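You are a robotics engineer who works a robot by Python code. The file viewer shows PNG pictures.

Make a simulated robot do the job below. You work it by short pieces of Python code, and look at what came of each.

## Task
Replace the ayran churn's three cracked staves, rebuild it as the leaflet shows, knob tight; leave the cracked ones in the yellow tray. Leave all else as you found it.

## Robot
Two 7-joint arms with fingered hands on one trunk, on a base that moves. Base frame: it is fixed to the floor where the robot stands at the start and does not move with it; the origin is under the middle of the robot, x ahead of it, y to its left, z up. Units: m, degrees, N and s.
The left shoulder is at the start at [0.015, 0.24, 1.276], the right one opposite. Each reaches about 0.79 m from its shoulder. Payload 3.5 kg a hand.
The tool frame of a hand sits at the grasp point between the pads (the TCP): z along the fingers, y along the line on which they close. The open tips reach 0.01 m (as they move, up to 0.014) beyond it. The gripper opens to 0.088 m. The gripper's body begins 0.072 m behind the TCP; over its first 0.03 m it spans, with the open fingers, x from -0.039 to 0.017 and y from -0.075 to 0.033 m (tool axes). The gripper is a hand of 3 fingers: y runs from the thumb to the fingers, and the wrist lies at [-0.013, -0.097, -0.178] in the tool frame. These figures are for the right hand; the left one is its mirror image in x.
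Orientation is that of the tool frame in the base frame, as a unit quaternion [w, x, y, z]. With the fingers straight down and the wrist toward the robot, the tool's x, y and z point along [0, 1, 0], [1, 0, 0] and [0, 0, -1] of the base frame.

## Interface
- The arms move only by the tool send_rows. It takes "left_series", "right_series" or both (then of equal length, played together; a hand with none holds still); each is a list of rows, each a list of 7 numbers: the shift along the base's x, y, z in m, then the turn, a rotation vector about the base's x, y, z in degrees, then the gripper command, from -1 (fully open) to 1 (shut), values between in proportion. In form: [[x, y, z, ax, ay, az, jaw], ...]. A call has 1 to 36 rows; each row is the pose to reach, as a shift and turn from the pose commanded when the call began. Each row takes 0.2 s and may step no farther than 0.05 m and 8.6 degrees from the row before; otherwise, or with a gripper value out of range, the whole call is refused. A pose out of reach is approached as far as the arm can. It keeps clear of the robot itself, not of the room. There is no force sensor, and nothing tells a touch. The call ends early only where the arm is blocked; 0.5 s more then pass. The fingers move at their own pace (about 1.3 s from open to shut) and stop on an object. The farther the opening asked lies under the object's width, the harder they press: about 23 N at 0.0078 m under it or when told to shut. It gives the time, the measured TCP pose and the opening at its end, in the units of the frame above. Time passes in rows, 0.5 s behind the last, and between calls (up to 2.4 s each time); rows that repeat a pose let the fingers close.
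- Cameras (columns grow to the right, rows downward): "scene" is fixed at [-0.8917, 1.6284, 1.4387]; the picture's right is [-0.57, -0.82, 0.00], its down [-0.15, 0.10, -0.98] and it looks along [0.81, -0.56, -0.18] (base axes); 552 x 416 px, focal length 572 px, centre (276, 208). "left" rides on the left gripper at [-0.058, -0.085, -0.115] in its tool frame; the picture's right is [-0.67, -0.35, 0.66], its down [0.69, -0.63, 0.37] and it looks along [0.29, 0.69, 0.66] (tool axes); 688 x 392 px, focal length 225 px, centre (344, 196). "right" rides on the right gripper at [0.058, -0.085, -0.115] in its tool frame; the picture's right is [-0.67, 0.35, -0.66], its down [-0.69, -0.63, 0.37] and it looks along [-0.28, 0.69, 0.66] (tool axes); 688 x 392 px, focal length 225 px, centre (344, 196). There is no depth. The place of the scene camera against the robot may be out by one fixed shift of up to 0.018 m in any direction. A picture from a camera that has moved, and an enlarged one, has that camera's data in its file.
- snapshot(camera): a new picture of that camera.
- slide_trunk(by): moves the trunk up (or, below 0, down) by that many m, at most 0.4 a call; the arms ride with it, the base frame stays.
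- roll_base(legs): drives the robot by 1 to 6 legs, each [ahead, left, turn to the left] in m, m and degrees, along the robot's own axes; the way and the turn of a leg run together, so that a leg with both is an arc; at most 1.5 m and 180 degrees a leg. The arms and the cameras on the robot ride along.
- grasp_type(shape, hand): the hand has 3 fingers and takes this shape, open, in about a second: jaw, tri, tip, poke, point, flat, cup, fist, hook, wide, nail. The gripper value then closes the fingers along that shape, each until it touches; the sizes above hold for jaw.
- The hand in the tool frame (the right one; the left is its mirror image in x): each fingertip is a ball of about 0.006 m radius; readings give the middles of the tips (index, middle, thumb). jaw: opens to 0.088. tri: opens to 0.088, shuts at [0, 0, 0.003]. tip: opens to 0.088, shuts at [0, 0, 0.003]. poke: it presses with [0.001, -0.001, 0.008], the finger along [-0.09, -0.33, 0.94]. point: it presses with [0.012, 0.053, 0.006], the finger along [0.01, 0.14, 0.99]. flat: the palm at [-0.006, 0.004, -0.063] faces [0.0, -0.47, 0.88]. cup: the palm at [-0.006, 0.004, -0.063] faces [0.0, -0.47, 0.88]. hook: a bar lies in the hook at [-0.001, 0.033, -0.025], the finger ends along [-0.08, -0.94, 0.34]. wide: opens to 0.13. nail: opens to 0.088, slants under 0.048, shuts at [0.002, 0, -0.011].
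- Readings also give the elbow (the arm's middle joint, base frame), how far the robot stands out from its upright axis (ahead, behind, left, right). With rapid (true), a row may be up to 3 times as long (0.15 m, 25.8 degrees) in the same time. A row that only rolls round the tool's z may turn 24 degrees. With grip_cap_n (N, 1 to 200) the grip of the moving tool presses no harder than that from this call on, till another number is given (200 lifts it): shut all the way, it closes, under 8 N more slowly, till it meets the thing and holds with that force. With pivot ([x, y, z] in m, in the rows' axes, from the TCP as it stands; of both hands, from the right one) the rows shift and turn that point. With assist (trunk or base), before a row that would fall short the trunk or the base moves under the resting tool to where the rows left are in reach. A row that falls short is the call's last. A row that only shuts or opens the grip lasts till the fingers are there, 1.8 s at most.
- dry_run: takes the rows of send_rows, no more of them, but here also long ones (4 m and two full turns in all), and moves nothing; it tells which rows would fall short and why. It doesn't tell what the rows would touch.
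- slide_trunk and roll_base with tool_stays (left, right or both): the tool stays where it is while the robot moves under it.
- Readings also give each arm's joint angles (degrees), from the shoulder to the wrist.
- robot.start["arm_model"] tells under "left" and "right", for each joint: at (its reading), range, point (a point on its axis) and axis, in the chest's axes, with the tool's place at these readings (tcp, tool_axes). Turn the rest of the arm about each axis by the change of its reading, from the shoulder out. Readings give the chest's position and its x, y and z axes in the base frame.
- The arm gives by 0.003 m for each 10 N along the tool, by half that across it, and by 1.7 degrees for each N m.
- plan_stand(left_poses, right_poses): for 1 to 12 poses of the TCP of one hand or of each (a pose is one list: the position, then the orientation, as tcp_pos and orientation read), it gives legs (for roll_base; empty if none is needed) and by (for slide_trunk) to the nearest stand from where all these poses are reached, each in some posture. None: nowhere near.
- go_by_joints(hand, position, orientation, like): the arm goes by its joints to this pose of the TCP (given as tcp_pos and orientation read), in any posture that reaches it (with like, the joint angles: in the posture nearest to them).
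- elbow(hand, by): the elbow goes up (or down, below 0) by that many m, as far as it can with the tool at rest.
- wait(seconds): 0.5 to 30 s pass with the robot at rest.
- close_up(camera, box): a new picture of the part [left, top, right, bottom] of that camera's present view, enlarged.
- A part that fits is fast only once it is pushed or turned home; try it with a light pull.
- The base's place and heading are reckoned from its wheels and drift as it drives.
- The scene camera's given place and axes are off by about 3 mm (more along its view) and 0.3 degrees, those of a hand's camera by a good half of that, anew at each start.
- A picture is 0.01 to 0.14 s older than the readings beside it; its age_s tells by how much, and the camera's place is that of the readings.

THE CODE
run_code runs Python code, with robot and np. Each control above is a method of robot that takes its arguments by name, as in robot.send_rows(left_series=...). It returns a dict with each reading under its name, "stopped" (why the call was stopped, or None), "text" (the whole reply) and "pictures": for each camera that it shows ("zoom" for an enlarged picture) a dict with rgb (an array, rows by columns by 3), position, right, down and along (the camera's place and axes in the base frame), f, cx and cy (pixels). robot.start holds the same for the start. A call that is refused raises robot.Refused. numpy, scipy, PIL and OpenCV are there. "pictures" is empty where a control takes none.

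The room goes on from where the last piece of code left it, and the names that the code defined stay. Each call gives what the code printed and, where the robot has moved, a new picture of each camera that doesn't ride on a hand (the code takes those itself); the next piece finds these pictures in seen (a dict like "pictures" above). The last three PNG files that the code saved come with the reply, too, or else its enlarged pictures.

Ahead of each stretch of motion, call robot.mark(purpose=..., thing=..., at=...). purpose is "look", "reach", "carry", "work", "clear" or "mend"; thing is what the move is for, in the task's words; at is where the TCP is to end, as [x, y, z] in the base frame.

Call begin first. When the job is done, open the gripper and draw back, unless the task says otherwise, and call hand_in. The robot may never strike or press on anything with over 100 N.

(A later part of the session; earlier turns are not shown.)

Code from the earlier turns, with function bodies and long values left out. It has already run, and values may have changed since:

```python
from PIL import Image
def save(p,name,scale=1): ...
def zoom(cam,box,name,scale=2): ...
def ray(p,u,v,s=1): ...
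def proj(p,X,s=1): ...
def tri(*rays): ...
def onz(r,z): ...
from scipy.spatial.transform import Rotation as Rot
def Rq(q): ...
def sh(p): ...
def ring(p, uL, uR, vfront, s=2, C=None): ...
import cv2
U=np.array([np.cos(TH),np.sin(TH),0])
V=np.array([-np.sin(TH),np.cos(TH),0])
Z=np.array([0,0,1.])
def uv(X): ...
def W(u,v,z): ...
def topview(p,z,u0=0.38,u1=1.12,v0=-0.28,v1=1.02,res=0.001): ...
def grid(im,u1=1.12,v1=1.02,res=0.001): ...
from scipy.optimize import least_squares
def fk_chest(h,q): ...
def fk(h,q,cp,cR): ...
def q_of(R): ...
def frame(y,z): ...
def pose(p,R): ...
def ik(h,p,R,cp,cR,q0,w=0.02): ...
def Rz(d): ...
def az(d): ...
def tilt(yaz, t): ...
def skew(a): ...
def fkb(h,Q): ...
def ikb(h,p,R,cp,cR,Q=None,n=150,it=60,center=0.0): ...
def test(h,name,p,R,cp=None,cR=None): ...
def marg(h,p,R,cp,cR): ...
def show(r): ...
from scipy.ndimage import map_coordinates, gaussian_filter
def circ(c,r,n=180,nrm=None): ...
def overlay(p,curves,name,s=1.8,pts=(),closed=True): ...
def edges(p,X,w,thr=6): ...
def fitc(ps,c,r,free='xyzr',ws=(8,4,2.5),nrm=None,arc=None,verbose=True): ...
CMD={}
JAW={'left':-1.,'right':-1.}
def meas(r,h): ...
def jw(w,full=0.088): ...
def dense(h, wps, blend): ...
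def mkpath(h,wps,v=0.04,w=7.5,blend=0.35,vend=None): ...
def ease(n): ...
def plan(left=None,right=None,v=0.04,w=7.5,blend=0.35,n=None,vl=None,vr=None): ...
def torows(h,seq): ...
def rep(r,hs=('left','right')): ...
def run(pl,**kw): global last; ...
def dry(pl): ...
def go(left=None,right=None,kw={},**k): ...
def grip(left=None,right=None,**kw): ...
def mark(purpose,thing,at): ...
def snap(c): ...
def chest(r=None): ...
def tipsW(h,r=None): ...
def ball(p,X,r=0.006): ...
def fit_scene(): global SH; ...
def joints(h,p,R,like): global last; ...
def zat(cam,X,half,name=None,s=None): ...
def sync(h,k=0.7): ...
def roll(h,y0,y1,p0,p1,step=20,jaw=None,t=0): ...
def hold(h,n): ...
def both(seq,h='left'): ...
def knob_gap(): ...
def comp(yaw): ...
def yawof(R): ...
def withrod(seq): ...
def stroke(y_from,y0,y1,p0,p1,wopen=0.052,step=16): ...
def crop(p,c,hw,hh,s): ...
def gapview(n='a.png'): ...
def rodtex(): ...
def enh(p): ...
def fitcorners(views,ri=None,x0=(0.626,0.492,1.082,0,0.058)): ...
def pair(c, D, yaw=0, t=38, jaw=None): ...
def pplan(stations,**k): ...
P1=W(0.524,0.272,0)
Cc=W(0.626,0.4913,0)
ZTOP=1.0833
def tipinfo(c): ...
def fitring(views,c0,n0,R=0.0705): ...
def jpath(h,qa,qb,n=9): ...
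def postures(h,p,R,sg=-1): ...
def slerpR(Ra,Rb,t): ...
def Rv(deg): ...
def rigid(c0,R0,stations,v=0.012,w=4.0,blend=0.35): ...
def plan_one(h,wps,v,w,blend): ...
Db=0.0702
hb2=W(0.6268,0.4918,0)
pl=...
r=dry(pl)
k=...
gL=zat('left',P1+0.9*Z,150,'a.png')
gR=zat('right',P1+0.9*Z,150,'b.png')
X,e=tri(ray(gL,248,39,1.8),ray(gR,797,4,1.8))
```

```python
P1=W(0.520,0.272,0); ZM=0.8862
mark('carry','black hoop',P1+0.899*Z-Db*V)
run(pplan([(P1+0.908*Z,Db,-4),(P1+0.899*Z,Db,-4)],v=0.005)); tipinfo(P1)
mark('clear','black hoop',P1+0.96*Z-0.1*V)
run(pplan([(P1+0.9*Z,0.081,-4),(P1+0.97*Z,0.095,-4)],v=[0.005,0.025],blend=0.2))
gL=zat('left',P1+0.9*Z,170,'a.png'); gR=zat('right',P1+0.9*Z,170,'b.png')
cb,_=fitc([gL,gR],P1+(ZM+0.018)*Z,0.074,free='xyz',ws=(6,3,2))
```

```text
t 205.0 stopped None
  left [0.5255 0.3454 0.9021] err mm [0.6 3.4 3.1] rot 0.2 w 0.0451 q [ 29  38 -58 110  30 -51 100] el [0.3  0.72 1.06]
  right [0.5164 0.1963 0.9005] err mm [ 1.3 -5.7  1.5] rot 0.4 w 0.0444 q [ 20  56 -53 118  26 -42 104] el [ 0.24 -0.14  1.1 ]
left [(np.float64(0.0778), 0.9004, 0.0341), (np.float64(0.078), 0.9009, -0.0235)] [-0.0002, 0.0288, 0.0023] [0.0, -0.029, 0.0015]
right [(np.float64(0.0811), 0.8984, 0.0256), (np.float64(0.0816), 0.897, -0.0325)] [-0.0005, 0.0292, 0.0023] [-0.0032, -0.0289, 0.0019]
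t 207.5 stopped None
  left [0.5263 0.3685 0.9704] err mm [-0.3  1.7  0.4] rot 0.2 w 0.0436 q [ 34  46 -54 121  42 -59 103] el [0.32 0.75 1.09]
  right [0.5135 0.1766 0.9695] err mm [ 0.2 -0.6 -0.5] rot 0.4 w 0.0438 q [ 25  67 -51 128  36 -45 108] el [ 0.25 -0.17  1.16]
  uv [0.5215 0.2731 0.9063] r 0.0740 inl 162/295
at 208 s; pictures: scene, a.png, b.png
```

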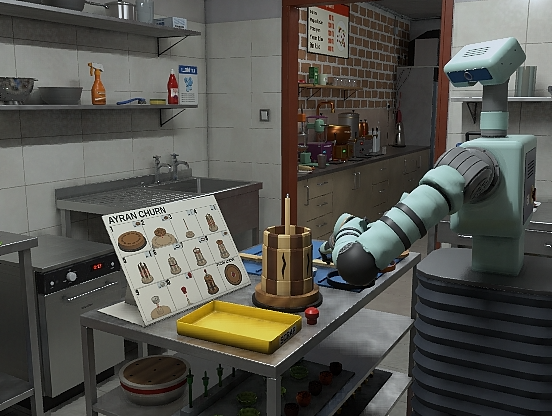

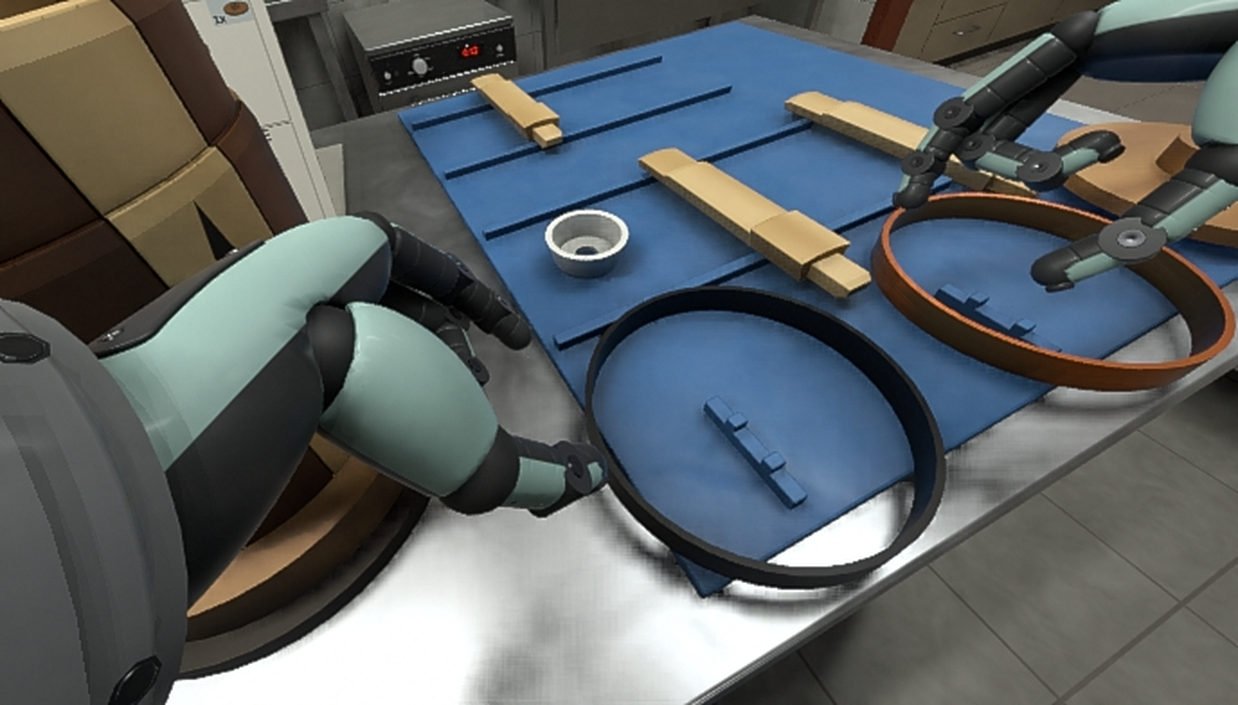

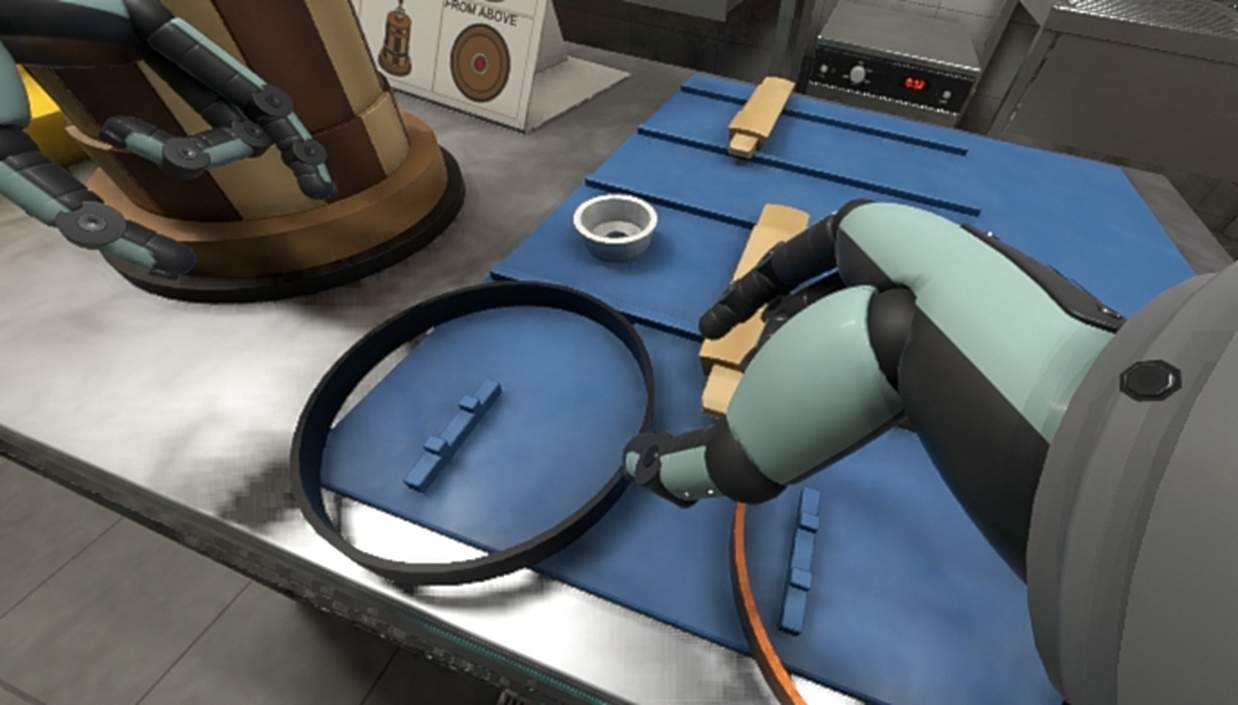

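```python
def slot(a,dz=0,dr=0): return Cc+(0.0615+dr)*az(a)+(ZTOP-0.0125+dz)*Z
for a,t in((110,-30),(110,0),(170,-35),(170,0),(230,-35),(230,-20)):
    print('slot',a,t); postures('left',slot(a,0.02),tilt(a+180,t))
print('tray'); postures('left',W(0.556,0.76,0.91),tilt(-90,52))
print('hand L'); postures('left',W(0.52,0.40,1.15),tilt(0,-30))
print('hand R'); postures('right',W(0.52,0.40,1.065),frame(V,U))
print('S1'); postures('right',W(0.645,0.165,0.902),tilt(90,0))
print('S2'); postures('right',W(0.655,-0.015,0.9),tilt(90,0))
```

```text
slot 110 -30
   [  50   28    3   68  147 -158   37] m5 [0.4  0.67 1.13]
   [  52   41  -17   68  144 -131   16] m20 [0.39 0.72 1.16]
   [  57   51  -37   68  150 -112    2] m13 [0.39 0.75 1.2 ]
   [  63   56  -52   69  156 -103   -6] m7 [0.39 0.76 1.23]
   [ 101    1  126   69   -9 -157  -36] m6 [0.46 0.49 1.3 ]
   [ 107    6  139   68  -35 -139  -53] m8 [0.46 0.5  1.34]
   [ 104   55 -133   68 -152  -82  -49] m12 [0.42 0.71 1.38]
slot 110 0
   [  41   22   10   96  120 -151   20] m13 [0.37 0.66 1.08]
   [  41   42  -10   96  116 -115    4] m47 [0.35 0.74 1.13]
   [  43   51  -19   97  118 -102   -1] m46 [0.35 0.77 1.16]
   [ 47  58 -29  97 120 -91  -5] m44 [0.35 0.79 1.19]
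   [ 53  65 -40  97 123 -81 -10] m41 [0.35 0.8  1.23]
   [ 61  70 -55  98 127 -70 -16] m37 [0.35 0.81 1.26]
   [ 105  -16  118   98   -9 -139  -75] m7 [0.42 0.41 1.3 ]
   [ 84  75 -88  98 139 -53 -30] m25 [0.35 0.8  1.34]
   [  98   74 -107   98  149  -45  -41] m15 [0.35 0.78 1.37]
slot 170 -35
   [  27    7   17  120   94 -136   70] m24 [0.3  0.6  1.01]
   [ 24  40  -5 119  91 -94  68] m24 [0.28 0.75 1.07]
   [ 25  51 -13 119  91 -81  68] m24 [0.28 0.79 1.11]
   [ 29  62 -23 120  90 -67  68] m24 [0.28 0.82 1.16]
   [ 39  74 -39 120  89 -51  68] m23 [0.29 0.83 1.22]
   [ 49  79 -52 121  88 -42  69] m23 [0.29 0.84 1.26]
   [ 61  83 -68 121  86 -33  70] m22 [0.3  0.83 1.29]
   [ 75  84 -85 121  83 -25  71] m22 [0.31 0.83 1.33]
   [  96   83 -110  121   75  -14   77] m22 [0.32 0.81 1.37]
   [ 110   79 -129  121   47   -5  106] m18 [0.33 0.79 1.4 ]
slot 170 0
   [  32    7   -1  125   79 -158   76] m6 [0.33 0.59 1.03]
   [  34   27  -12  126   83 -141   83] m18 [0.34 0.68 1.06]
   [  37   38  -20  126   83 -129   86] m18 [0.34 0.72 1.1 ]
   [  41   46  -26  126   83 -120   87] m17 [0.35 0.75 1.13]
   [  48   57  -37  126   82 -107   90] m17 [0.35 0.78 1.18]
   [ 56  63 -48 127  81 -97  91] m17 [0.36 0.79 1.23]
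   [ 63  67 -57 127  80 -90  93] m16 [0.36 0.79 1.26]
   [ 71  70 -67 127  78 -83  94] m16 [0.36 0.79 1.29]
   [ 81  72 -79 128  77 -76  96] m16 [0.36 0.79 1.32]
   [ 100   72 -103  128   72  -63  100] m16 [0.36 0.77 1.38]
   [ 115   68 -120  127   68  -53  105] m16 [0.36 0.75 1.43]
   [ 130   58 -141  127   57  -38  117] m6 [0.36 0.69 1.48]
slot 230 -35
   [  24   -6  -16  126   21 -131  117] m17 [0.28 0.52 1.  ]
   [  32   16  -27  127   50 -145  153] m17 [0.33 0.62 1.03]
   [  76   53  -78  129   74 -118 -166] m6 [0.42 0.73 1.27]
   [  90   54  -93  129   73 -108 -161] m10 [0.42 0.71 1.33]
   [ 102   52 -107  129   72  -98 -157] m14 [0.43 0.69 1.38]
   [ 126   39 -133  128   66  -73 -146] m13 [0.41 0.6  1.47]
slot 230 -20
   [  32   -9  -13  119   31 -154  124] m9 [0.31 0.5  1.03]
tray
   [  13   13   49   87  102 -119 -103] m35 [0.23 0.65 0.99]
   [  36    2   82   87   96 -156  -96] m7 [0.32 0.59 1.02]
   [  -4   47    7   86  122  -65 -120] m41 [0.15 0.79 1.07]
   [  -4   61  -10   86  138  -49 -133] m25 [0.15 0.83 1.12]
   [  70   13  132   87   34 -154 -142] m10 [0.44 0.6  1.16]
   [  43   86  -92   87 -135  -40  162] m9 [0.25 0.85 1.26]
   [  72   80 -136   87 -104  -55  150] m11 [0.31 0.83 1.29]
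hand L
   [  35    8   -8  135   92 -153  117] m8 [0.34 0.59 1.04]
   [  39   28  -18  135   87 -129  117] m8 [0.36 0.68 1.08]
   [  44   39  -25  136   85 -116  118] m8 [0.37 0.72 1.12]
   [  50   50  -33  136   82 -103  120] m7 [0.37 0.75 1.17]
   [ 57  57 -42 136  80 -92 122] m7 [0.37 0.77 1.21]
   [ 62  62 -49 137  78 -86 123] m7 [0.37 0.78 1.25]
   [ 70  66 -59 137  76 -78 125] m7 [0.37 0.78 1.28]
   [ 78  69 -68 137  73 -72 128] m6 [0.37 0.78 1.31]
   [ 92  71 -84 137  68 -62 132] m6 [0.37 0.78 1.36]
   [ 106   71 -100  137   63  -54  137] m6 [0.36 0.76 1.4 ]
   [ 117   68 -114  137   56  -46  143] m6 [0.36 0.74 1.44]
   [ 133   61 -132  137   41  -36  160] m7 [0.35 0.7  1.49]
hand R
   [  1   0 -46 118 -11 -34 -65] m22 [0.16 0.11 0.97]
   [ 24  17 -63 119 -26 -53 -15] m24 [0.27 0.03 1.  ]
   [ 36  22 -72 119 -24 -65   2] m24 [0.33 0.02 1.04]
   [ 49  25 -83 120 -20 -77  19] m24 [0.38 0.02 1.09]
   [ 58  26 -90 120 -15 -84  29] m24 [0.41 0.03 1.12]
   [ 66  25 -97 120 -10 -91  39] m24 [0.43 0.04 1.15]
   [  75   23 -105  119   -3  -99   52] m24 [0.45 0.06 1.2 ]
   [  83   20 -112  119    4 -106   63] m24 [0.46 0.09 1.23]
   [ 108    4 -130  118   31 -123  102] m16 [0.44 0.2  1.33]
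   [ 125  -13 -140  117   50 -125  128] m6 [0.38 0.29 1.36]
S1
   [  44    5   16   58   78 -124  -45] m27 [0.37 0.09 1.06]
   [  55  -11   57   59   43 -132  -60] m11 [0.39 0.16 1.1 ]
   [ 51  35 -46  59 118 -82 -50] m46 [ 0.39 -0.03  1.13]
   [  74  -15   99   59    0 -120  -85] m7 [0.42 0.2  1.16]
   [ 65  42 -80  59 142 -63 -63] m22 [ 0.42 -0.04  1.19]
   [  89   35 -135   59 -155  -51  -99] m8 [0.45 0.02 1.28]
S2
   [  54   26   21   26   80 -119  -70] m24 [ 0.41 -0.01  1.14]
   [ 59  42 -59  26 147 -95 -78] m16 [ 0.4  -0.05  1.17]
   [  74   40 -132   26 -147  -86  -96] m14 [ 0.43 -0.03  1.21]
at 208 s; pictures: none, as the robot has not moved
```

```python
cp,cR=chest()
def best(h,p,R,cp,cR,q7pos=True):
    Q,err,mg,el=ikb(h,p,R,cp,cR,n=120,it=50,center=0.3); ok=(err<0.001)&(Q[:,5]<0)&(Q[:,6]>-100)
    if not ok.any(): return 'none'
    i=np.argmax(np.where(ok,mg,-1)); return f"{np.round(Q[i]).astype(int)} m{mg[i]:.0f} el{uv(el[i]).round(2)}"
for dz in(0,0.09):
    for t in(-25,-35,-45):
        print(dz,t,best('left',slot(230),tilt(50,t),cp+dz*Z,cR),'|',best('left',slot(230,0.035,0.04),tilt(50,t),cp+dz*Z,cR))
for t in(0,-20,-35):
    r=robot.plan_stand(right_poses=[pose(W(0.885,0.223,0.902),tilt(90,t))]); print(t,r['text'].replace('\n',' '))
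    r=robot.dry_run(right_series=torows('right',[(W(0.6,0.2,1.05),tilt(45,10),-1),(W(0.7,0.2,1.0),tilt(90,t),-1),(W(0.885,0.223,0.902),tilt(90,t),-1)])); print(r['text'].split('\n')[0])
```

```text
0 -25 [  25  -13  -13  121   14 -134  109] m10 el[0.28 0.48 1.01] | [  27  -22  -15  123    9 -141  109] m1 el[0.27 0.44 1.03]
0 -35 [  21   -4  -18  126   19 -126  117] m18 el[0.27 0.53 1.  ] | [  26   -6  -23  129   27 -144  131] m15 el[0.29 0.51 1.01]
0 -45 [  15   -3  -18  129   12 -109  113] m15 el[0.24 0.54 0.98] | [  17  -10  -23  133   10 -120  116] m11 el[0.24 0.5  0.99]
0.09 -25 [  20    7  -27  115   23 -123  127] m29 el[0.27 0.58 1.08] | [  21    1  -30  120   25 -137  133] m24 el[0.27 0.55 1.08]
0.09 -35 [  12    3  -24  118    9 -104  117] m26 el[0.22 0.57 1.07] | [  14    0  -29  123   11 -117  124] m21 el[0.23 0.55 1.07]
0.09 -45 [  5   1 -22 120   1 -86 112] m24 el[0.19 0.56 1.06] | [  5  -4 -27 126  -2 -96 113] m18 el[0.18 0.53 1.06]
0 legs: [[0.075, -0.225, 0.0], [0.0, 0.0, 90.0]] by: -0.1
right hand would fall short: row 3 (row 3: the arm is stretched; short by 0.182 m and 0.0 degrees; no clear posture reaches the last pose from here; it does with the base 0.1 m ahead and 0.0 to the left and the trunk moved by -0.3; with assist the robot looks for a place from which the rows are in reach)
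-20 legs: [[0.0, -0.075, 0.0], [0.0, 0.0, 60.0]] by: -0.2
right hand would fall short: row 3 (row 3: the arm is stretched; short by 0.122 m and 0.0 degrees; the last pose is in reach with the trunk moved by -0.25 m; with assist the robot looks for a place from which the rows are in reach)
-35 legs: [[0.0, 0.0, 30.0]] by: -0.2
right hand would fall short: row 3 (row 3: the arm is stretched; short by 0.086 m and 0.0 degrees; the last pose is in reach with the trunk moved by -0.25 m; with assist the robot looks for a place from which the rows are in reach)
at 208 s; pictures: scene
```

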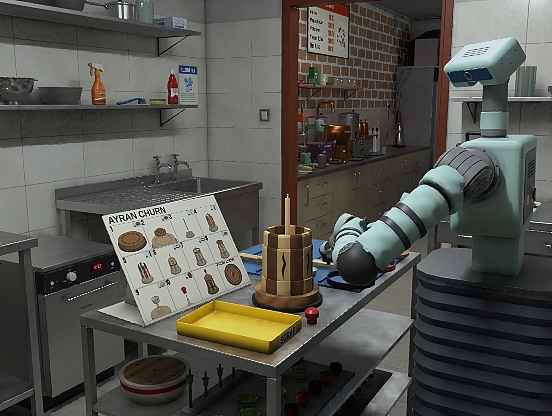

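```python
from scipy.spatial import ConvexHull
# stave frame: X outward normal, Y lateral, Z up along the stave; origin on the churn's axis at the stave's top
def sect(Rs,zs,a=0.056,ha=14.65):
    P=[]
    for R_,z in zip(Rs,zs):
        t=np.radians(np.linspace(-ha,ha,5))
        P+=[(R_*np.cos(k),R_*np.sin(k),z) for k in t]+[(a,a*np.tan(np.radians(ha)),z),(a,-a*np.tan(np.radians(ha)),z)]
    return np.array(P)
def tenon(x0=0.0572,x1=0.0672,hw=0.010,z0=-0.164,z1=-0.184,z2=-0.188,ch=0.0025):
    P=[(x,y,z) for x in(x0,x1) for y in(-hw,hw) for z in(z0,z1)]+[(x,y,z2) for x in(x0+ch,x1-ch) for y in(-hw+ch,hw-ch)]
    return np.array(P)
def build(pieces,off=np.array([0.0615,0,0])):
    M=[]
    for P in pieces:
        P=P-off; H=ConvexHull(P); E=[]
        for i,s in enumerate(H.simplices):
            for k,j in enumerate(H.neighbors[i]):
                if j>i and H.equations[i,:3]@H.equations[j,:3]<0.9999:
                    a,b=[s[m] for m in range(3) if m!=k]; E.append((P[a],P[b],H.equations[i,:3],H.equations[j,:3]))
        M.append((H.equations,E))
    pts=[];tan=[];n1=[];n2=[];pid=[]
    for i,(eq,E) in enumerate(M):
        for a,b,na,nb in E:
            L=np.linalg.norm(b-a); n=max(1,int(L/0.002))
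            for t in (np.arange(n)+.5)/n: pts.append(a+(b-a)*t);tan.append((b-a)/L);n1.append(na);n2.append(nb);pid.append(i)
    return dict(eq=[m[0] for m in M],p=np.array(pts),t=np.array(tan),n1=np.array(n1),n2=np.array(n2),pid=np.array(pid))
ST=build([sect([0.065,0.067,0.067],[0,-0.004,-0.036]),sect([0.0685,0.070,0.070],[-0.036,-0.040,-0.124]),sect([0.0735,0.0735],[-0.124,-0.164]),tenon()])
def visible(M,o):
    d=o-M['p']; f1=(d*M['n1']).sum(1)>0; f2=(d*M['n2']).sum(1)>0; sharp=(M['n1']*M['n2']).sum(1)<0.6
    ok=(f1!=f2)|(f1&f2&sharp); dn=d/np.linalg.norm(d,axis=1)[:,None]
    for i,eq in enumerate(M['eq']):
        A=dn@eq[:,:3].T; B=-(M['p']@eq[:,:3].T+eq[:,3])+0.0002
        with np.errstate(divide='ignore',invalid='ignore'): T=B/A
        lo=np.where(A<0,T,-1).max(1); hi=np.where(A>0,T,9).min(1)
        ok&=~((hi>np.maximum(lo,0)+1e-6)&(M['pid']!=i))
    return ok
def drawM(p,M,poses,name,s=1.8,extra=(),pts=()):
    overlay(p,list(extra),name,s,pts=pts); im=np.array(Image.open(name))
    for (c,R),col in zip(poses,[(0,255,0),(255,0,255),(0,255,255)]):
        ok=visible(M,R.T@(p['position']-c)); X=c+M['p'][ok]@R.T; X=X[(X-p['position'])@p['along']>0.02]
        for q in proj(p,X,s): cv2.circle(im,(int(q[0]*4-2),int(q[1]*4-2)),4,col,-1,cv2.LINE_AA,2)
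    Image.fromarray(im).save(name)
def fitM(ps,M,c,R,ws=(10,6,3,2),prior=(0.01,0.2),thr=3,zr=(-1,1),verbose=True):
    c=np.array(c,float); c00,R00=c.copy(),R.copy()
    ims=[gaussian_filter(p['rgb'].astype(float),(0.7,0.7,0)) for p in ps]
    for w in ws:
        D=[]
        for p,im in zip(ps,ims):
            ok=visible(M,R.T@(p['position']-c))&(M['p'][:,2]>zr[0])&(M['p'][:,2]<zr[1]); Pm=M['p'][ok]; X=c+Pm@R.T
            q=proj(p,X); t=proj(p,X+1e-4*M['t'][ok]@R.T)-q; t/=np.linalg.norm(t,axis=1)[:,None]; n=np.c_[t[:,1],-t[:,0]]
            ss=np.arange(-w,w+.01,0.25); S=q[:,None]+ss[None,:,None]*n[:,None]
            prof=np.stack([map_coordinates(im[...,k],[S[...,1]-0.5,S[...,0]-0.5],order=1,mode='nearest') for k in range(3)],-1)
            g=np.linalg.norm(np.gradient(prof,0.25,axis=1),axis=2); i=(np.minimum(g,25+0.1*g)*(1-0.3*(ss/w)**2)).argmax(1); H,Wd=im.shape[:2]
            k=(g.max(1)>thr)&(i>0)&(i<len(ss)-1)&(q[:,0]>3)&(q[:,0]<Wd-3)&(q[:,1]>3)&(q[:,1]<H-3)&((X-p['position'])@p['along']>0.02)
            D.append((Pm[k],(q+ss[i][:,None]*n)[k],n[k]))
        def f(x):
            RR=Rot.from_rotvec(x[3:]).as_matrix()@R
            r=[((proj(p,c+x[:3]+Pm@RR.T)-e)*n).sum(1) for p,(Pm,e,n) in zip(ps,D)]
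            return np.concatenate(r+[(c+x[:3]-c00)/prior[0],Rot.from_matrix(RR@R00.T).as_rotvec()/prior[1]])
        s=least_squares(f,np.zeros(6),loss='cauchy',f_scale=max(0.6,w/5),x_scale=[1e-3]*3+[1e-2]*3)
        c=c+s.x[:3]; R=Rot.from_rotvec(s.x[3:]).as_matrix()@R
    if verbose: print('  top',uv(c),'up',uv(R[:,2]).round(3),'out',uv(R[:,0]).round(3),'inl %d/%d'%((abs(s.fun)<0.8).sum(),len(s.fun)))
    return c,R
def sframe(out,up): up=np.array(up)/np.linalg.norm(up); out=out-up*(out@up); out/=np.linalg.norm(out); return np.c_[out,np.cross(up,out),up]
def guess(p,top,bot,s=1.8,zt=0.902,zb=0.908):
    a=onz(ray(p,*top,s),zt); b=onz(ray(p,*bot,s),zb); d=a-b; d[2]=0; R=sframe(Z,d); c=b+0.164*R[:,2]; c[2]=0.8977; return c,R
S1=guess(gL,(658,155),(828,258)); S1=fitM([gL],ST,*S1,ws=(5,3,2),prior=(0.003,0.05))
S2=guess(gL,(803,98),(1003,178)); 
g=zat('left',S1[0]-0.09*U,70); S1=fitM([g],ST,*S1,prior=(0.003,0.05)); drawM(g,ST,[S1],'a.png')
```

```text
top [0.736  0.1678 0.8991] up [ 1.    -0.002 -0.002] out [0.002 0.013 1.   ] inl 369/380
  top [0.7356 0.1685 0.8998] up [ 1.    -0.003 -0.002] out [0.002 0.005 1.   ] inl 373/380
at 208 s; pictures: a.png
```

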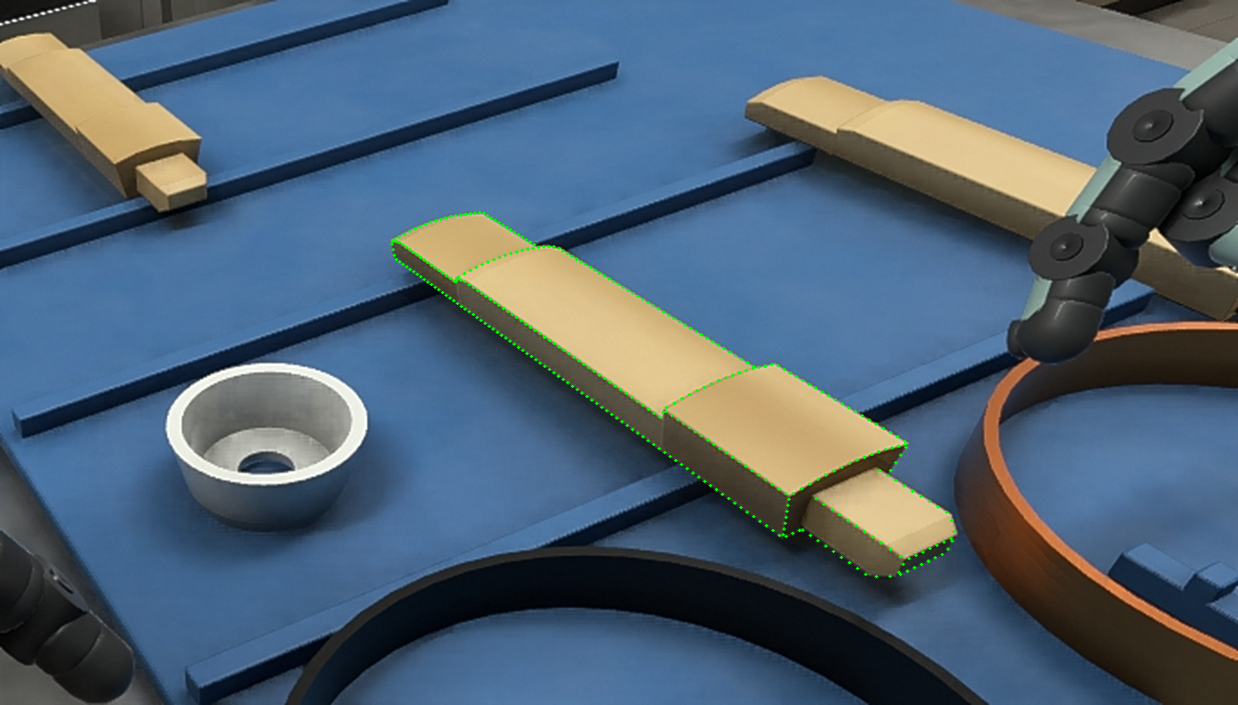

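```python
def Rs(a,t=-35): return tilt(a+180,t)
def gslot(a,t=-35):
    # TCP for a pinch across the stave's top; shifted 2 mm so that the two fingers straddle the middle of its inner face
    return slot(a)+np.sign(t)*az(a+270)*(-0.0005)
pg=slot(230); Rg=Rs(230); preL=pg-0.038*Rg[:,2]
pS=W(0.6356,0.167,0.903); RS=tilt(90,0)
L=[(W(0.515,0.385,1.08),tilt(20,-36),jw(0.05)),(preL-0.015*Rg[:,2]+0.005*Z,tilt(46,-35),jw(0.034)),(preL,Rg,None)]
Rr=[(W(0.56,0.15,1.0),tilt(45,15),jw(0.06)),(pS+0.07*Z,tilt(85,0),jw(0.054)),(pS+0.04*Z,RS,None)]
r=dry(plan(left=L,right=Rr))
dry(plan(left=L+[(pg,Rg,None),(pg+0.035*Z,Rg,None),(slot(230,0.04,0.05),Rg,None),(W(0.50,0.52,1.15),tilt(0,-35),None),(W(0.50,0.68,1.15),tilt(-60,-35),None),(W(0.52,0.73,1.08),tilt(-90,0),None),(W(0.556,0.725,0.92),tilt(-90,52),None)]))
if 'every row' in r['text']:
    mark('reach','cracked stave',preL)
    last=robot.grasp_type(shape='jaw',hand='left'); JAW['left']=-1.
    last=robot.grasp_type(shape='jaw',hand='right'); JAW['right']=-1.
    run(plan(left=L,right=Rr))
    def sl_pose(a): return Cc+0.0615*az(a)+ZTOP*Z,sframe(az(a),Z)
    g=zat('left',pg,100); drawM(g,ST,[sl_pose(230),sl_pose(200),sl_pose(260)],'a.png',extra=[ball(g,t) for t in tipsW('left')])
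    g2=zat('right',pS,130); S1r=fitM([g2],ST,*S1,prior=(0.003,0.05)); drawM(g2,ST,[S1r],'b.png',extra=[ball(g2,t) for t in tipsW('right')])
```

```text
dry 15 every row is in reach
left fingertips at the last pose, as now bent (base frame): [[0.322, 0.688, 1.1], [0.284, 0.666, 1.131], [0.308, 0.633, 1.1]]
right fingertips at the last pose, as now bent (base frame): [[0.488, 0.451, 0.94], [0.508, 0.426, 0.983], [0.512, 0.401, 0.941]]
dry 39 every row is in reach
left fingertips at the last pose, as now bent (base frame): [[0.199, 0.871, 0.919], [0.16, 0.887, 0.952], [0.174, 0.923, 0.919]]
t 214.1 stopped None
  left [0.57   0.4588 1.1015] err mm [ 0.3  0.6 -0.4] rot 0.3 w 0.035 q [  36   25  -31  132   69 -157  172] el [0.34 0.66 1.06]
  right [0.6353 0.1661 0.9427] err mm [-0.3 -0.9 -0.3] rot 0.2 w 0.0556 q [ 62  47 -69  70 133 -69 -51] el [ 0.4  -0.06  1.2 ]
  top [0.7318 0.1683 0.9038] up [ 1.    -0.01   0.004] out [-0.004  0.001  1.   ] inl 302/338
at 214 s; pictures: scene, a.png, b.png
```

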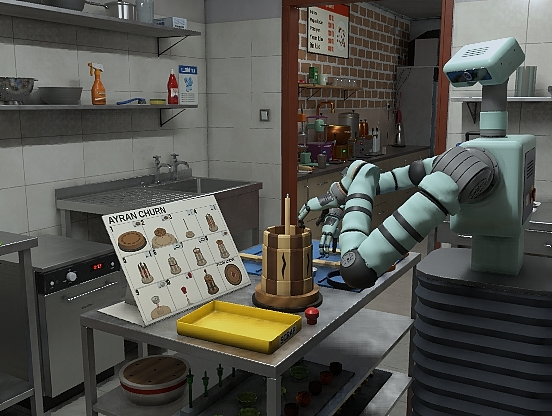

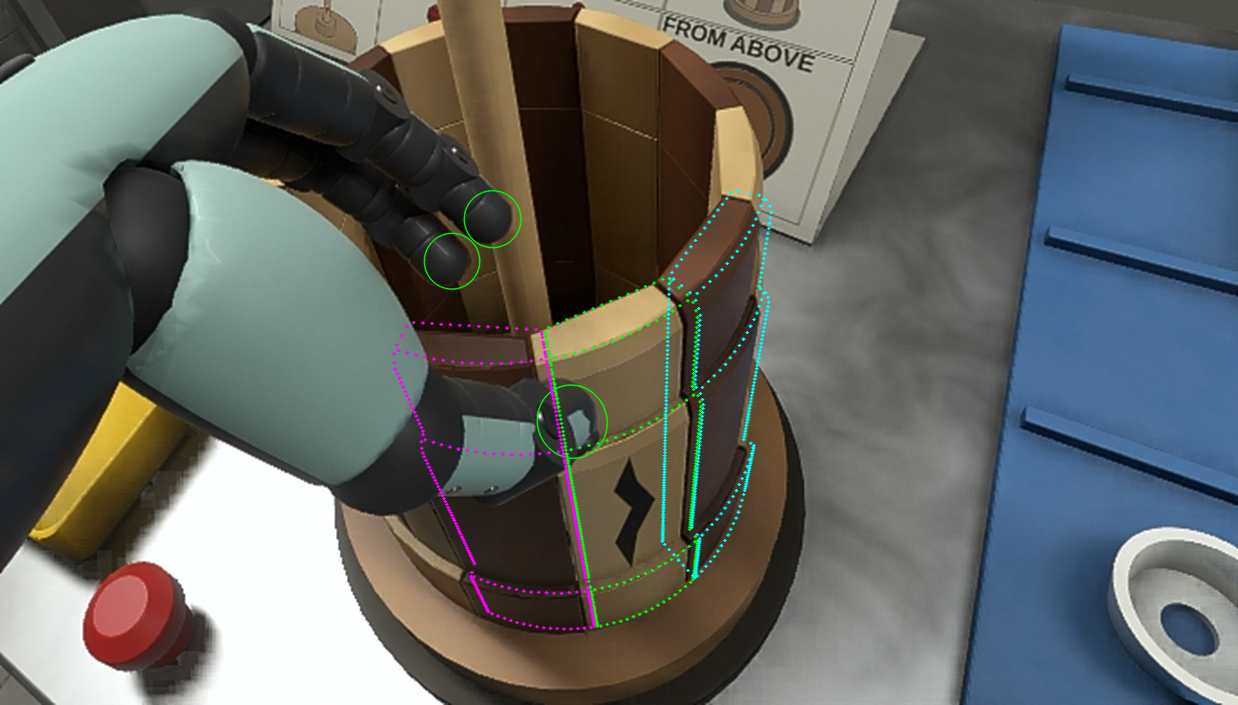

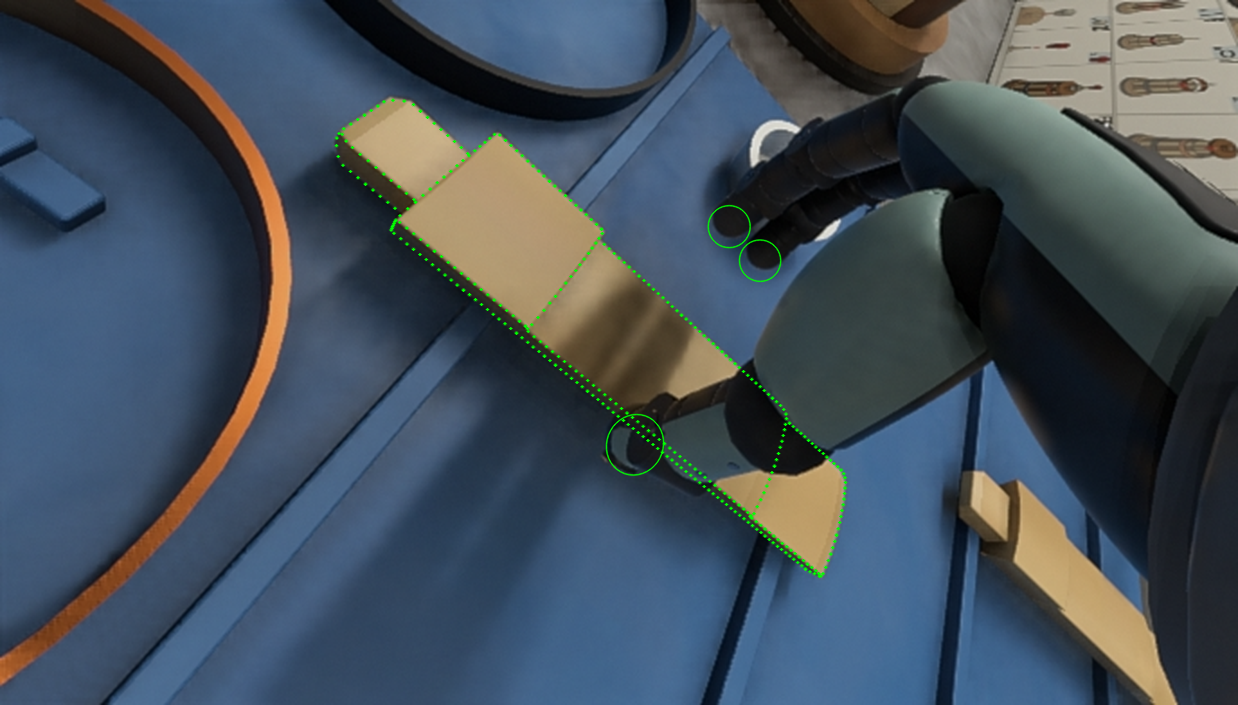

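```python
pS=W(0.6345,0.1675,0.9035)
pl=plan(left=[(pg,Rg,None)],right=[(pS,RS,None)],v=0.013); r=dry(pl)
mark('reach','cracked stave',pg)
run(pl); grip(left=1.0,right=1.0,grip_cap_n=200)
print(last['left_fingertips'],last['right_fingertips'])
g=zat('left',pg-0.06*Z,110); c,R=fitM([g],ST,*sl_pose(230),prior=(0.003,0.03)); drawM(g,ST,[(c,R)],'a.png',extra=[ball(g,t) for t in tipsW('left')])
def inhand(h,c,R,g):
    # pose in the tool frame, by way of the camera's own pose (free of the reading's noise)
    Rc=np.c_[g['right'],g['down'],g['along']]; Rt=Rc@CAMR[h].T; pt=g['position']-Rt@CAMP[h]
    return Rt.T@(c-pt),Rt.T@R
def ortho(M): u,s,vt=np.linalg.svd(M); return u@vt
CAMR={'left':ortho(np.c_[[-0.6702,-0.3482,0.6554],[0.6847,-0.6307,0.3652],[0.2863,0.6935,0.6612]]),'right':ortho(np.c_[[-0.6702,0.3493,-0.6548],[-0.6858,-0.6289,0.3664],[-0.2839,0.6946,0.661]])}
CAMP={'left':np.array([-0.0567,-0.0835,-0.1152]),'right':np.array([0.0577,-0.0849,-0.116])}
REF230=inhand('left',c,R,g); print(REF230); G230=dict(g=g,last=last,cmd=CMD['left'],pose=(c,R))
g2=zat('right',pS,130,'b.png')
```

```text
dry 5 every row is in reach
left fingertips at the last pose, as now bent (base frame): [[0.346, 0.677, 1.072], [0.335, 0.68, 1.064], [0.33, 0.633, 1.07]]
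right fingertips at the last pose, as now bent (base frame): [[0.48, 0.453, 0.9], [0.493, 0.46, 0.901], [0.514, 0.395, 0.901]]
t 215.5 stopped None
  left [0.5864 0.4455 1.0723] err mm [-0.   1.3  1.5] rot 0.2 w 0.035 q [  35   24  -35  127   53 -142  161] el [0.34 0.66 1.05]
  right [0.6355 0.1656 0.9029] err mm [ 1.  -1.9 -0.6] rot 0.3 w 0.0556 q [ 59  43 -69  65 132 -67 -56] el [ 0.4  -0.05  1.17]
t 217.9 stopped None
  left [0.5864 0.4459 1.0726] err mm [-0.   1.7  1.8] rot 0.4 w 0.0021 q [  35   24  -35  127   53 -142  161] el [0.34 0.66 1.05]
  right [0.6353 0.1657 0.9025] err mm [ 0.8 -1.8 -1. ] rot 0.3 w 0.0212 q [ 59  43 -69  65 132 -67 -56] el [ 0.4  -0.05  1.17]
[[-0.0038, 0.0048, 0.0028], [0.0122, 0.0051, 0.0023], [-0.0005, -0.0118, 0.0037]] [[0.005, 0.0162, 0.003], [-0.0088, 0.0178, 0.0027], [-0.0004, -0.0213, 0.0026]]
  top [0.5817 0.4457 1.0831] up [-0.005 -0.003  1.   ] out [-0.612 -0.791 -0.006] inl 207/240
(array([-0.0012, -0.0022, -0.0111]), array([[-0.0338, -0.8201, -0.5712],
       [-0.9991,  0.0403,  0.0012],
       [ 0.022 ,  0.5708, -0.8208]]))
at 218 s; pictures: scene, a.png, b.png
```

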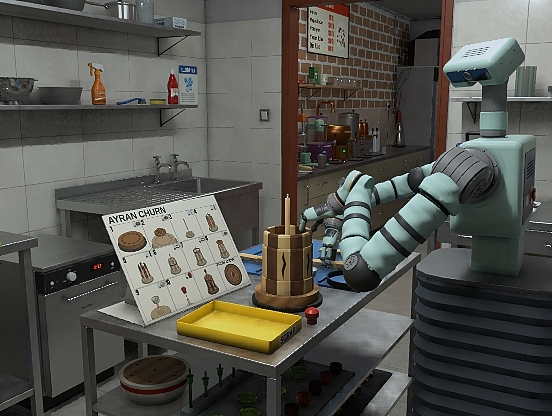

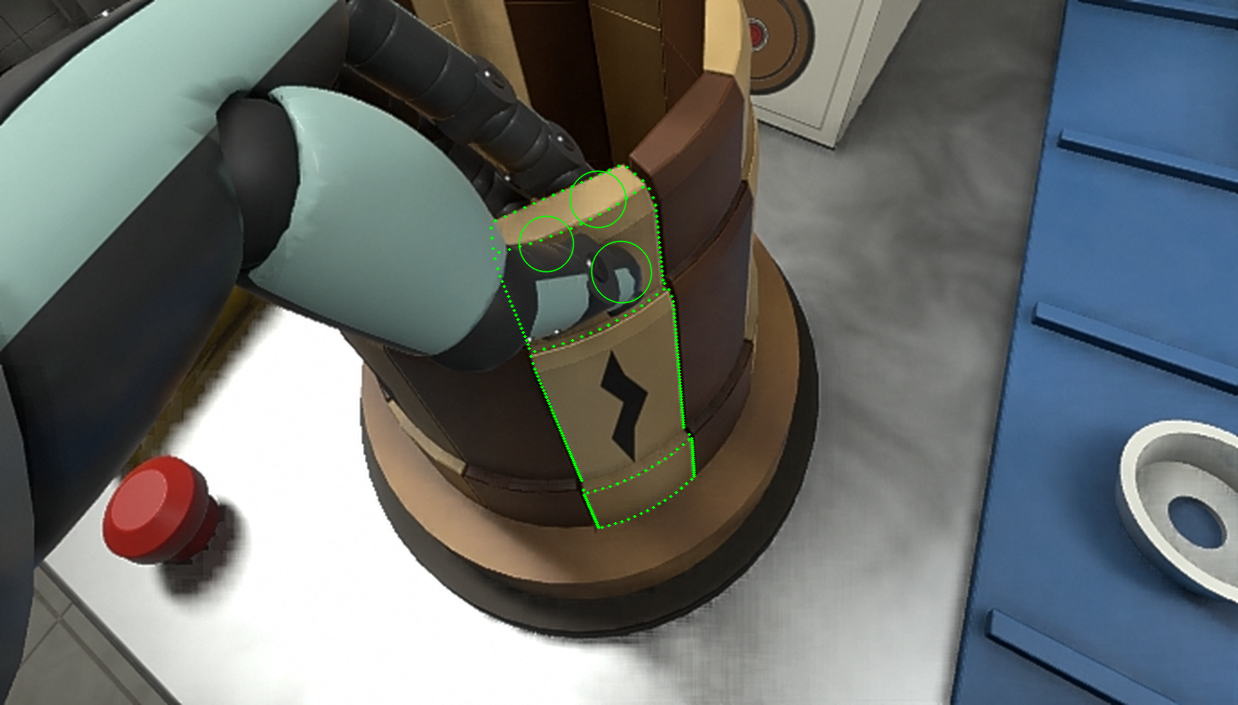

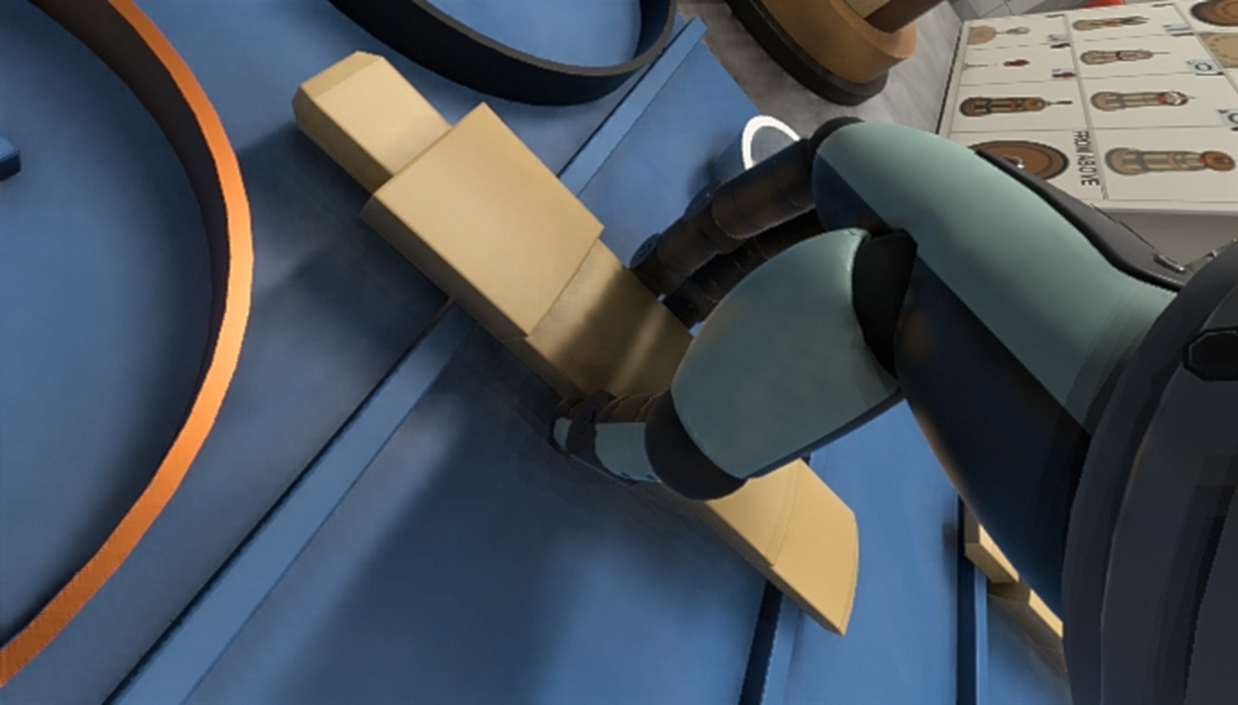

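```python
mark('work','cracked stave',pg+0.034*Z)
inw=-az(230)
go(left=[(pg+0.0015*inw+0.004*Z,None,None),(pg+0.0015*inw+0.034*Z,None,None)],right=[(pS+0.045*Z,None,None)],vl=0.006,vr=0.012)
print(last['left_fingertips'],last['right_fingertips'])
g=zat('left',pg-0.04*Z,110); c0_,R0_=G230['pose']; c,R=fitM([g],ST,c0_+0.033*Z,R0_,prior=(0.004,0.05)); drawM(g,ST,[(c,R)],'a.png'); print(inhand('left',c,R,g))
g2=zat('right',CMD['right'][0],130); Sr=fitM([g2],ST,S1r[0]+0.045*Z,S1r[1],prior=(0.004,0.1)); drawM(g2,ST,[Sr],'b.png'); print(inhand('right',*Sr,g2))
z=zat('scene',Cc+1.02*Z,60,'c.png')
```

```text
t 219.8 stopped None
  left [0.5886 0.4461 1.1055] err mm [1.2 0.7 0.7] rot 0.2 w 0.0021 q [  33   11  -24  128   50 -150  149] el [0.33 0.6  1.03]
  right [0.6345 0.166  0.9489] err mm [-0.  -1.5  0.4] rot 0.3 w 0.021 q [ 63  48 -69  71 133 -69 -50] el [ 0.4  -0.06  1.2 ]
[[-0.0038, 0.0048, 0.0028], [0.0104, 0.0054, 0.0033], [-0.0005, -0.0118, 0.0037]] [[0.005, 0.0162, 0.003], [-0.0088, 0.0178, 0.0027], [0.0007, -0.0214, 0.0026]]
  top [0.5842 0.4462 1.117 ] up [0.008 0.014 1.   ] out [-0.622 -0.783  0.016] inl 219/241
(array([-0.0015, -0.0019, -0.0112]), array([[-0.035 , -0.8201, -0.5712],
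       [-0.9994,  0.0271,  0.0223],
       [-0.0028,  0.5715, -0.8206]]))
  top [0.7309 0.1611 0.9466] up [ 0.999 -0.027 -0.033] out [0.033 0.009 0.999] inl 286/317
(array([-0.0965, -0.0033,  0.0016]), array([[-0.0305,  0.0227, -0.9993],
       [ 0.0106, -0.9996, -0.0229],
       [-0.9994, -0.0113,  0.0302]]))
at 220 s; pictures: scene, a.png, b.png, c.png
```

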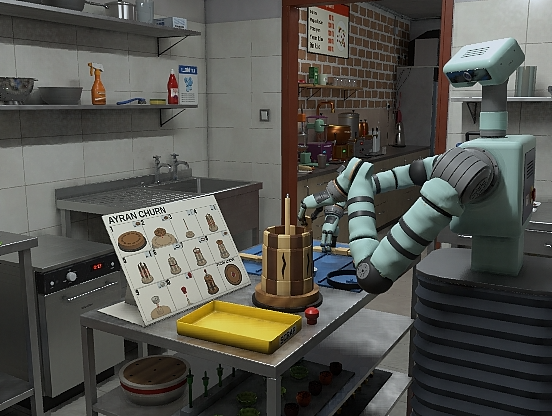

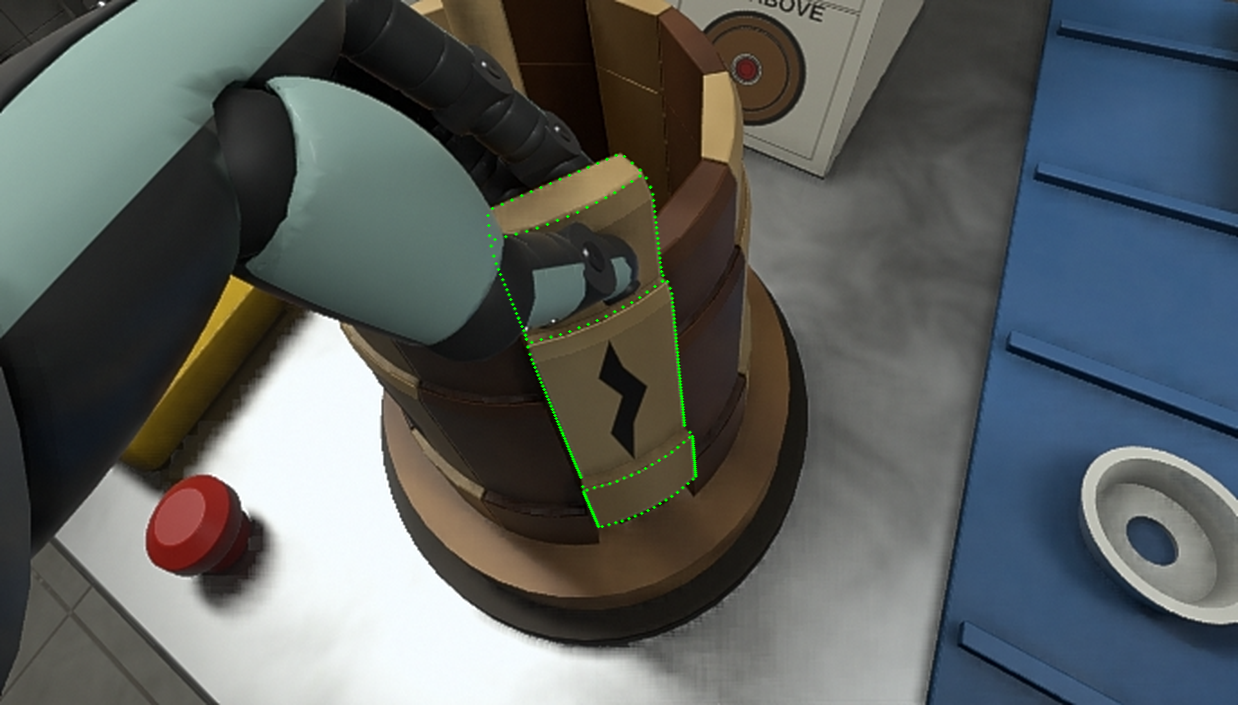

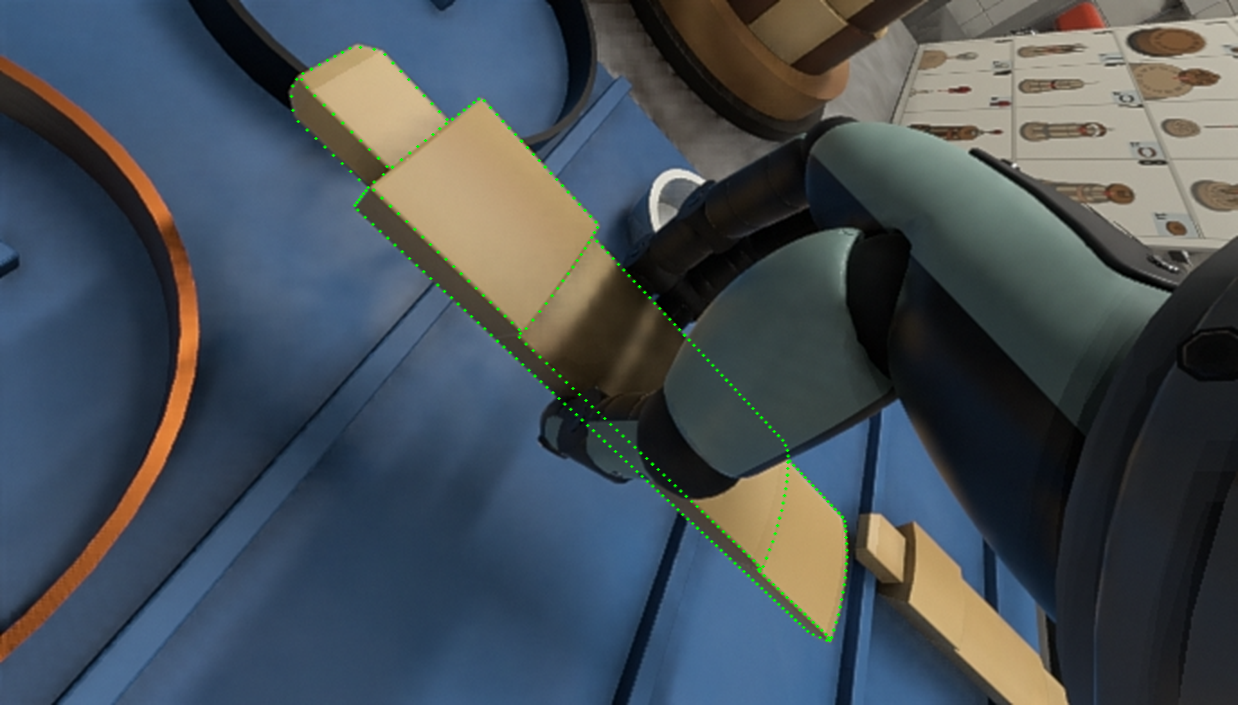

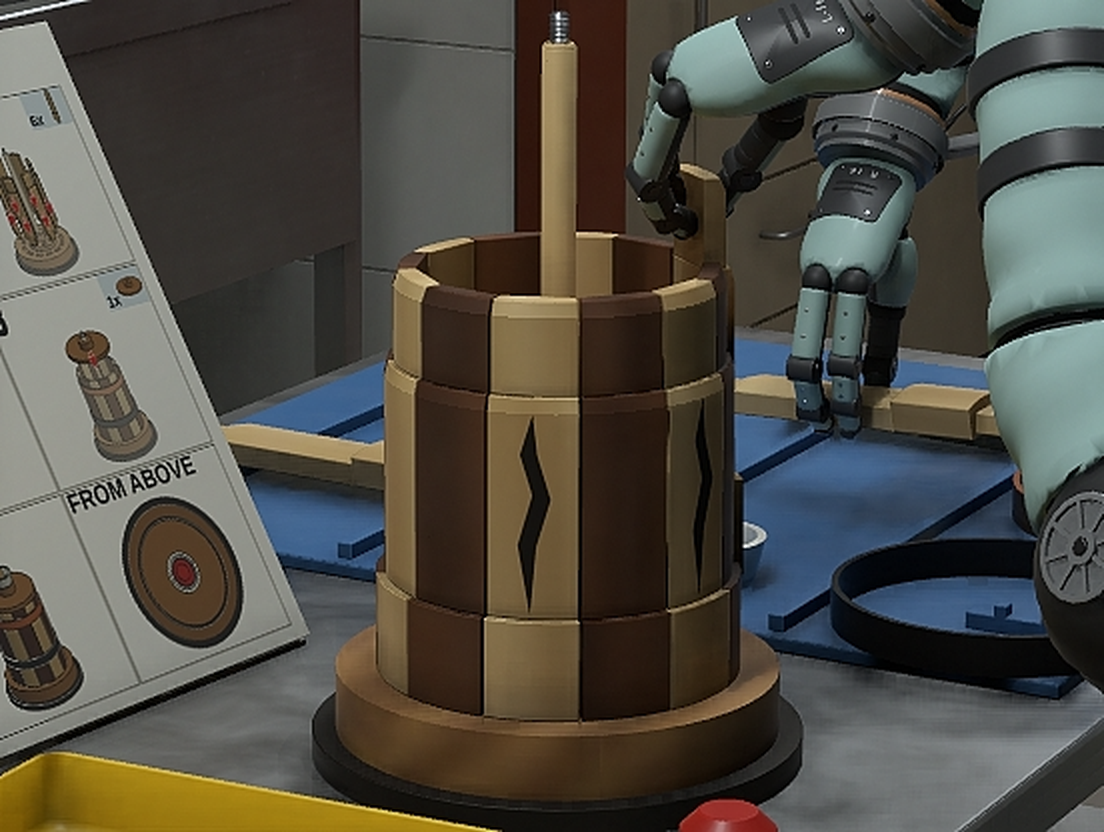

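```python
IH={'right':inhand('right',*Sr,g2)}
def tcp_for(h,c,R):
    ci,Ri=IH[h]; Rt=R@Ri.T; return c-Rt@ci,Rt
Hc=W(0.585,0.305,1.18); HR=sframe(az(195),Z)
pH,RH=tcp_for('right',Hc,HR); print(uv(pH))
def to_tray(a,v):
    return [(W(0.52,v,1.085),tilt(-88,0),None),(W(0.548,v,0.965),tilt(-88,42),None)]
L=[(slot(230,0.038,0.03),Rg,None),(W(0.515,0.44,1.13),tilt(35,-35),None),(W(0.495,0.55,1.15),tilt(-5,-35),None),(W(0.50,0.68,1.15),tilt(-60,-35),None)]+to_tray(230,0.725)
Rr=[(W(0.625,0.18,1.03),slerpR(RS,RH,0.2),None),(W(0.595,0.25,1.08),slerpR(RS,RH,0.7),None),(pH,RH,None)]
pl=plan(left=L,right=Rr,vl=[0.015,0.03,0.04,0.04,0.04,0.035],w=7); r=dry(pl)
if 'every row' in r['text']:
    mark('carry','cracked stave',L[-1][0]); run(pl)
    pL=snap('left'); save(pL,'a.png',1.8); z=zat('scene',W(0.61,0.75,0.93),70,'b.png'); g2=zat('right',W(0.6,0.38,1.05),195,'c.png')
```

```text
[0.586  0.3064 1.0835]
dry 32 left hand would fall short: row 6, 7, 8, 9, 10, 11, 12, 13, 14, 15, 16, 17, 18, 19, 20, 21, 22, 23, 24, 25, 26, 27, 28, 29, 30, 31, 32 (row 6: joint 4 at its end (1 is at the shoulder); short by 0.018 m and 6.0 degrees; another posture of the arm reaches the last pose; with assist the robot looks for a place from which the rows are in reach)
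left fingertips at the last pose, as now bent (base frame): [[0.179, 0.887, 0.961], [0.188, 0.892, 0.97], [0.174, 0.904, 0.963]]
right fingertips at the last pose, as now bent (base frame): [[0.387, 0.544, 1.078], [0.386, 0.544, 1.092], [0.41, 0.515, 1.083]]
at 220 s; pictures: scene
```

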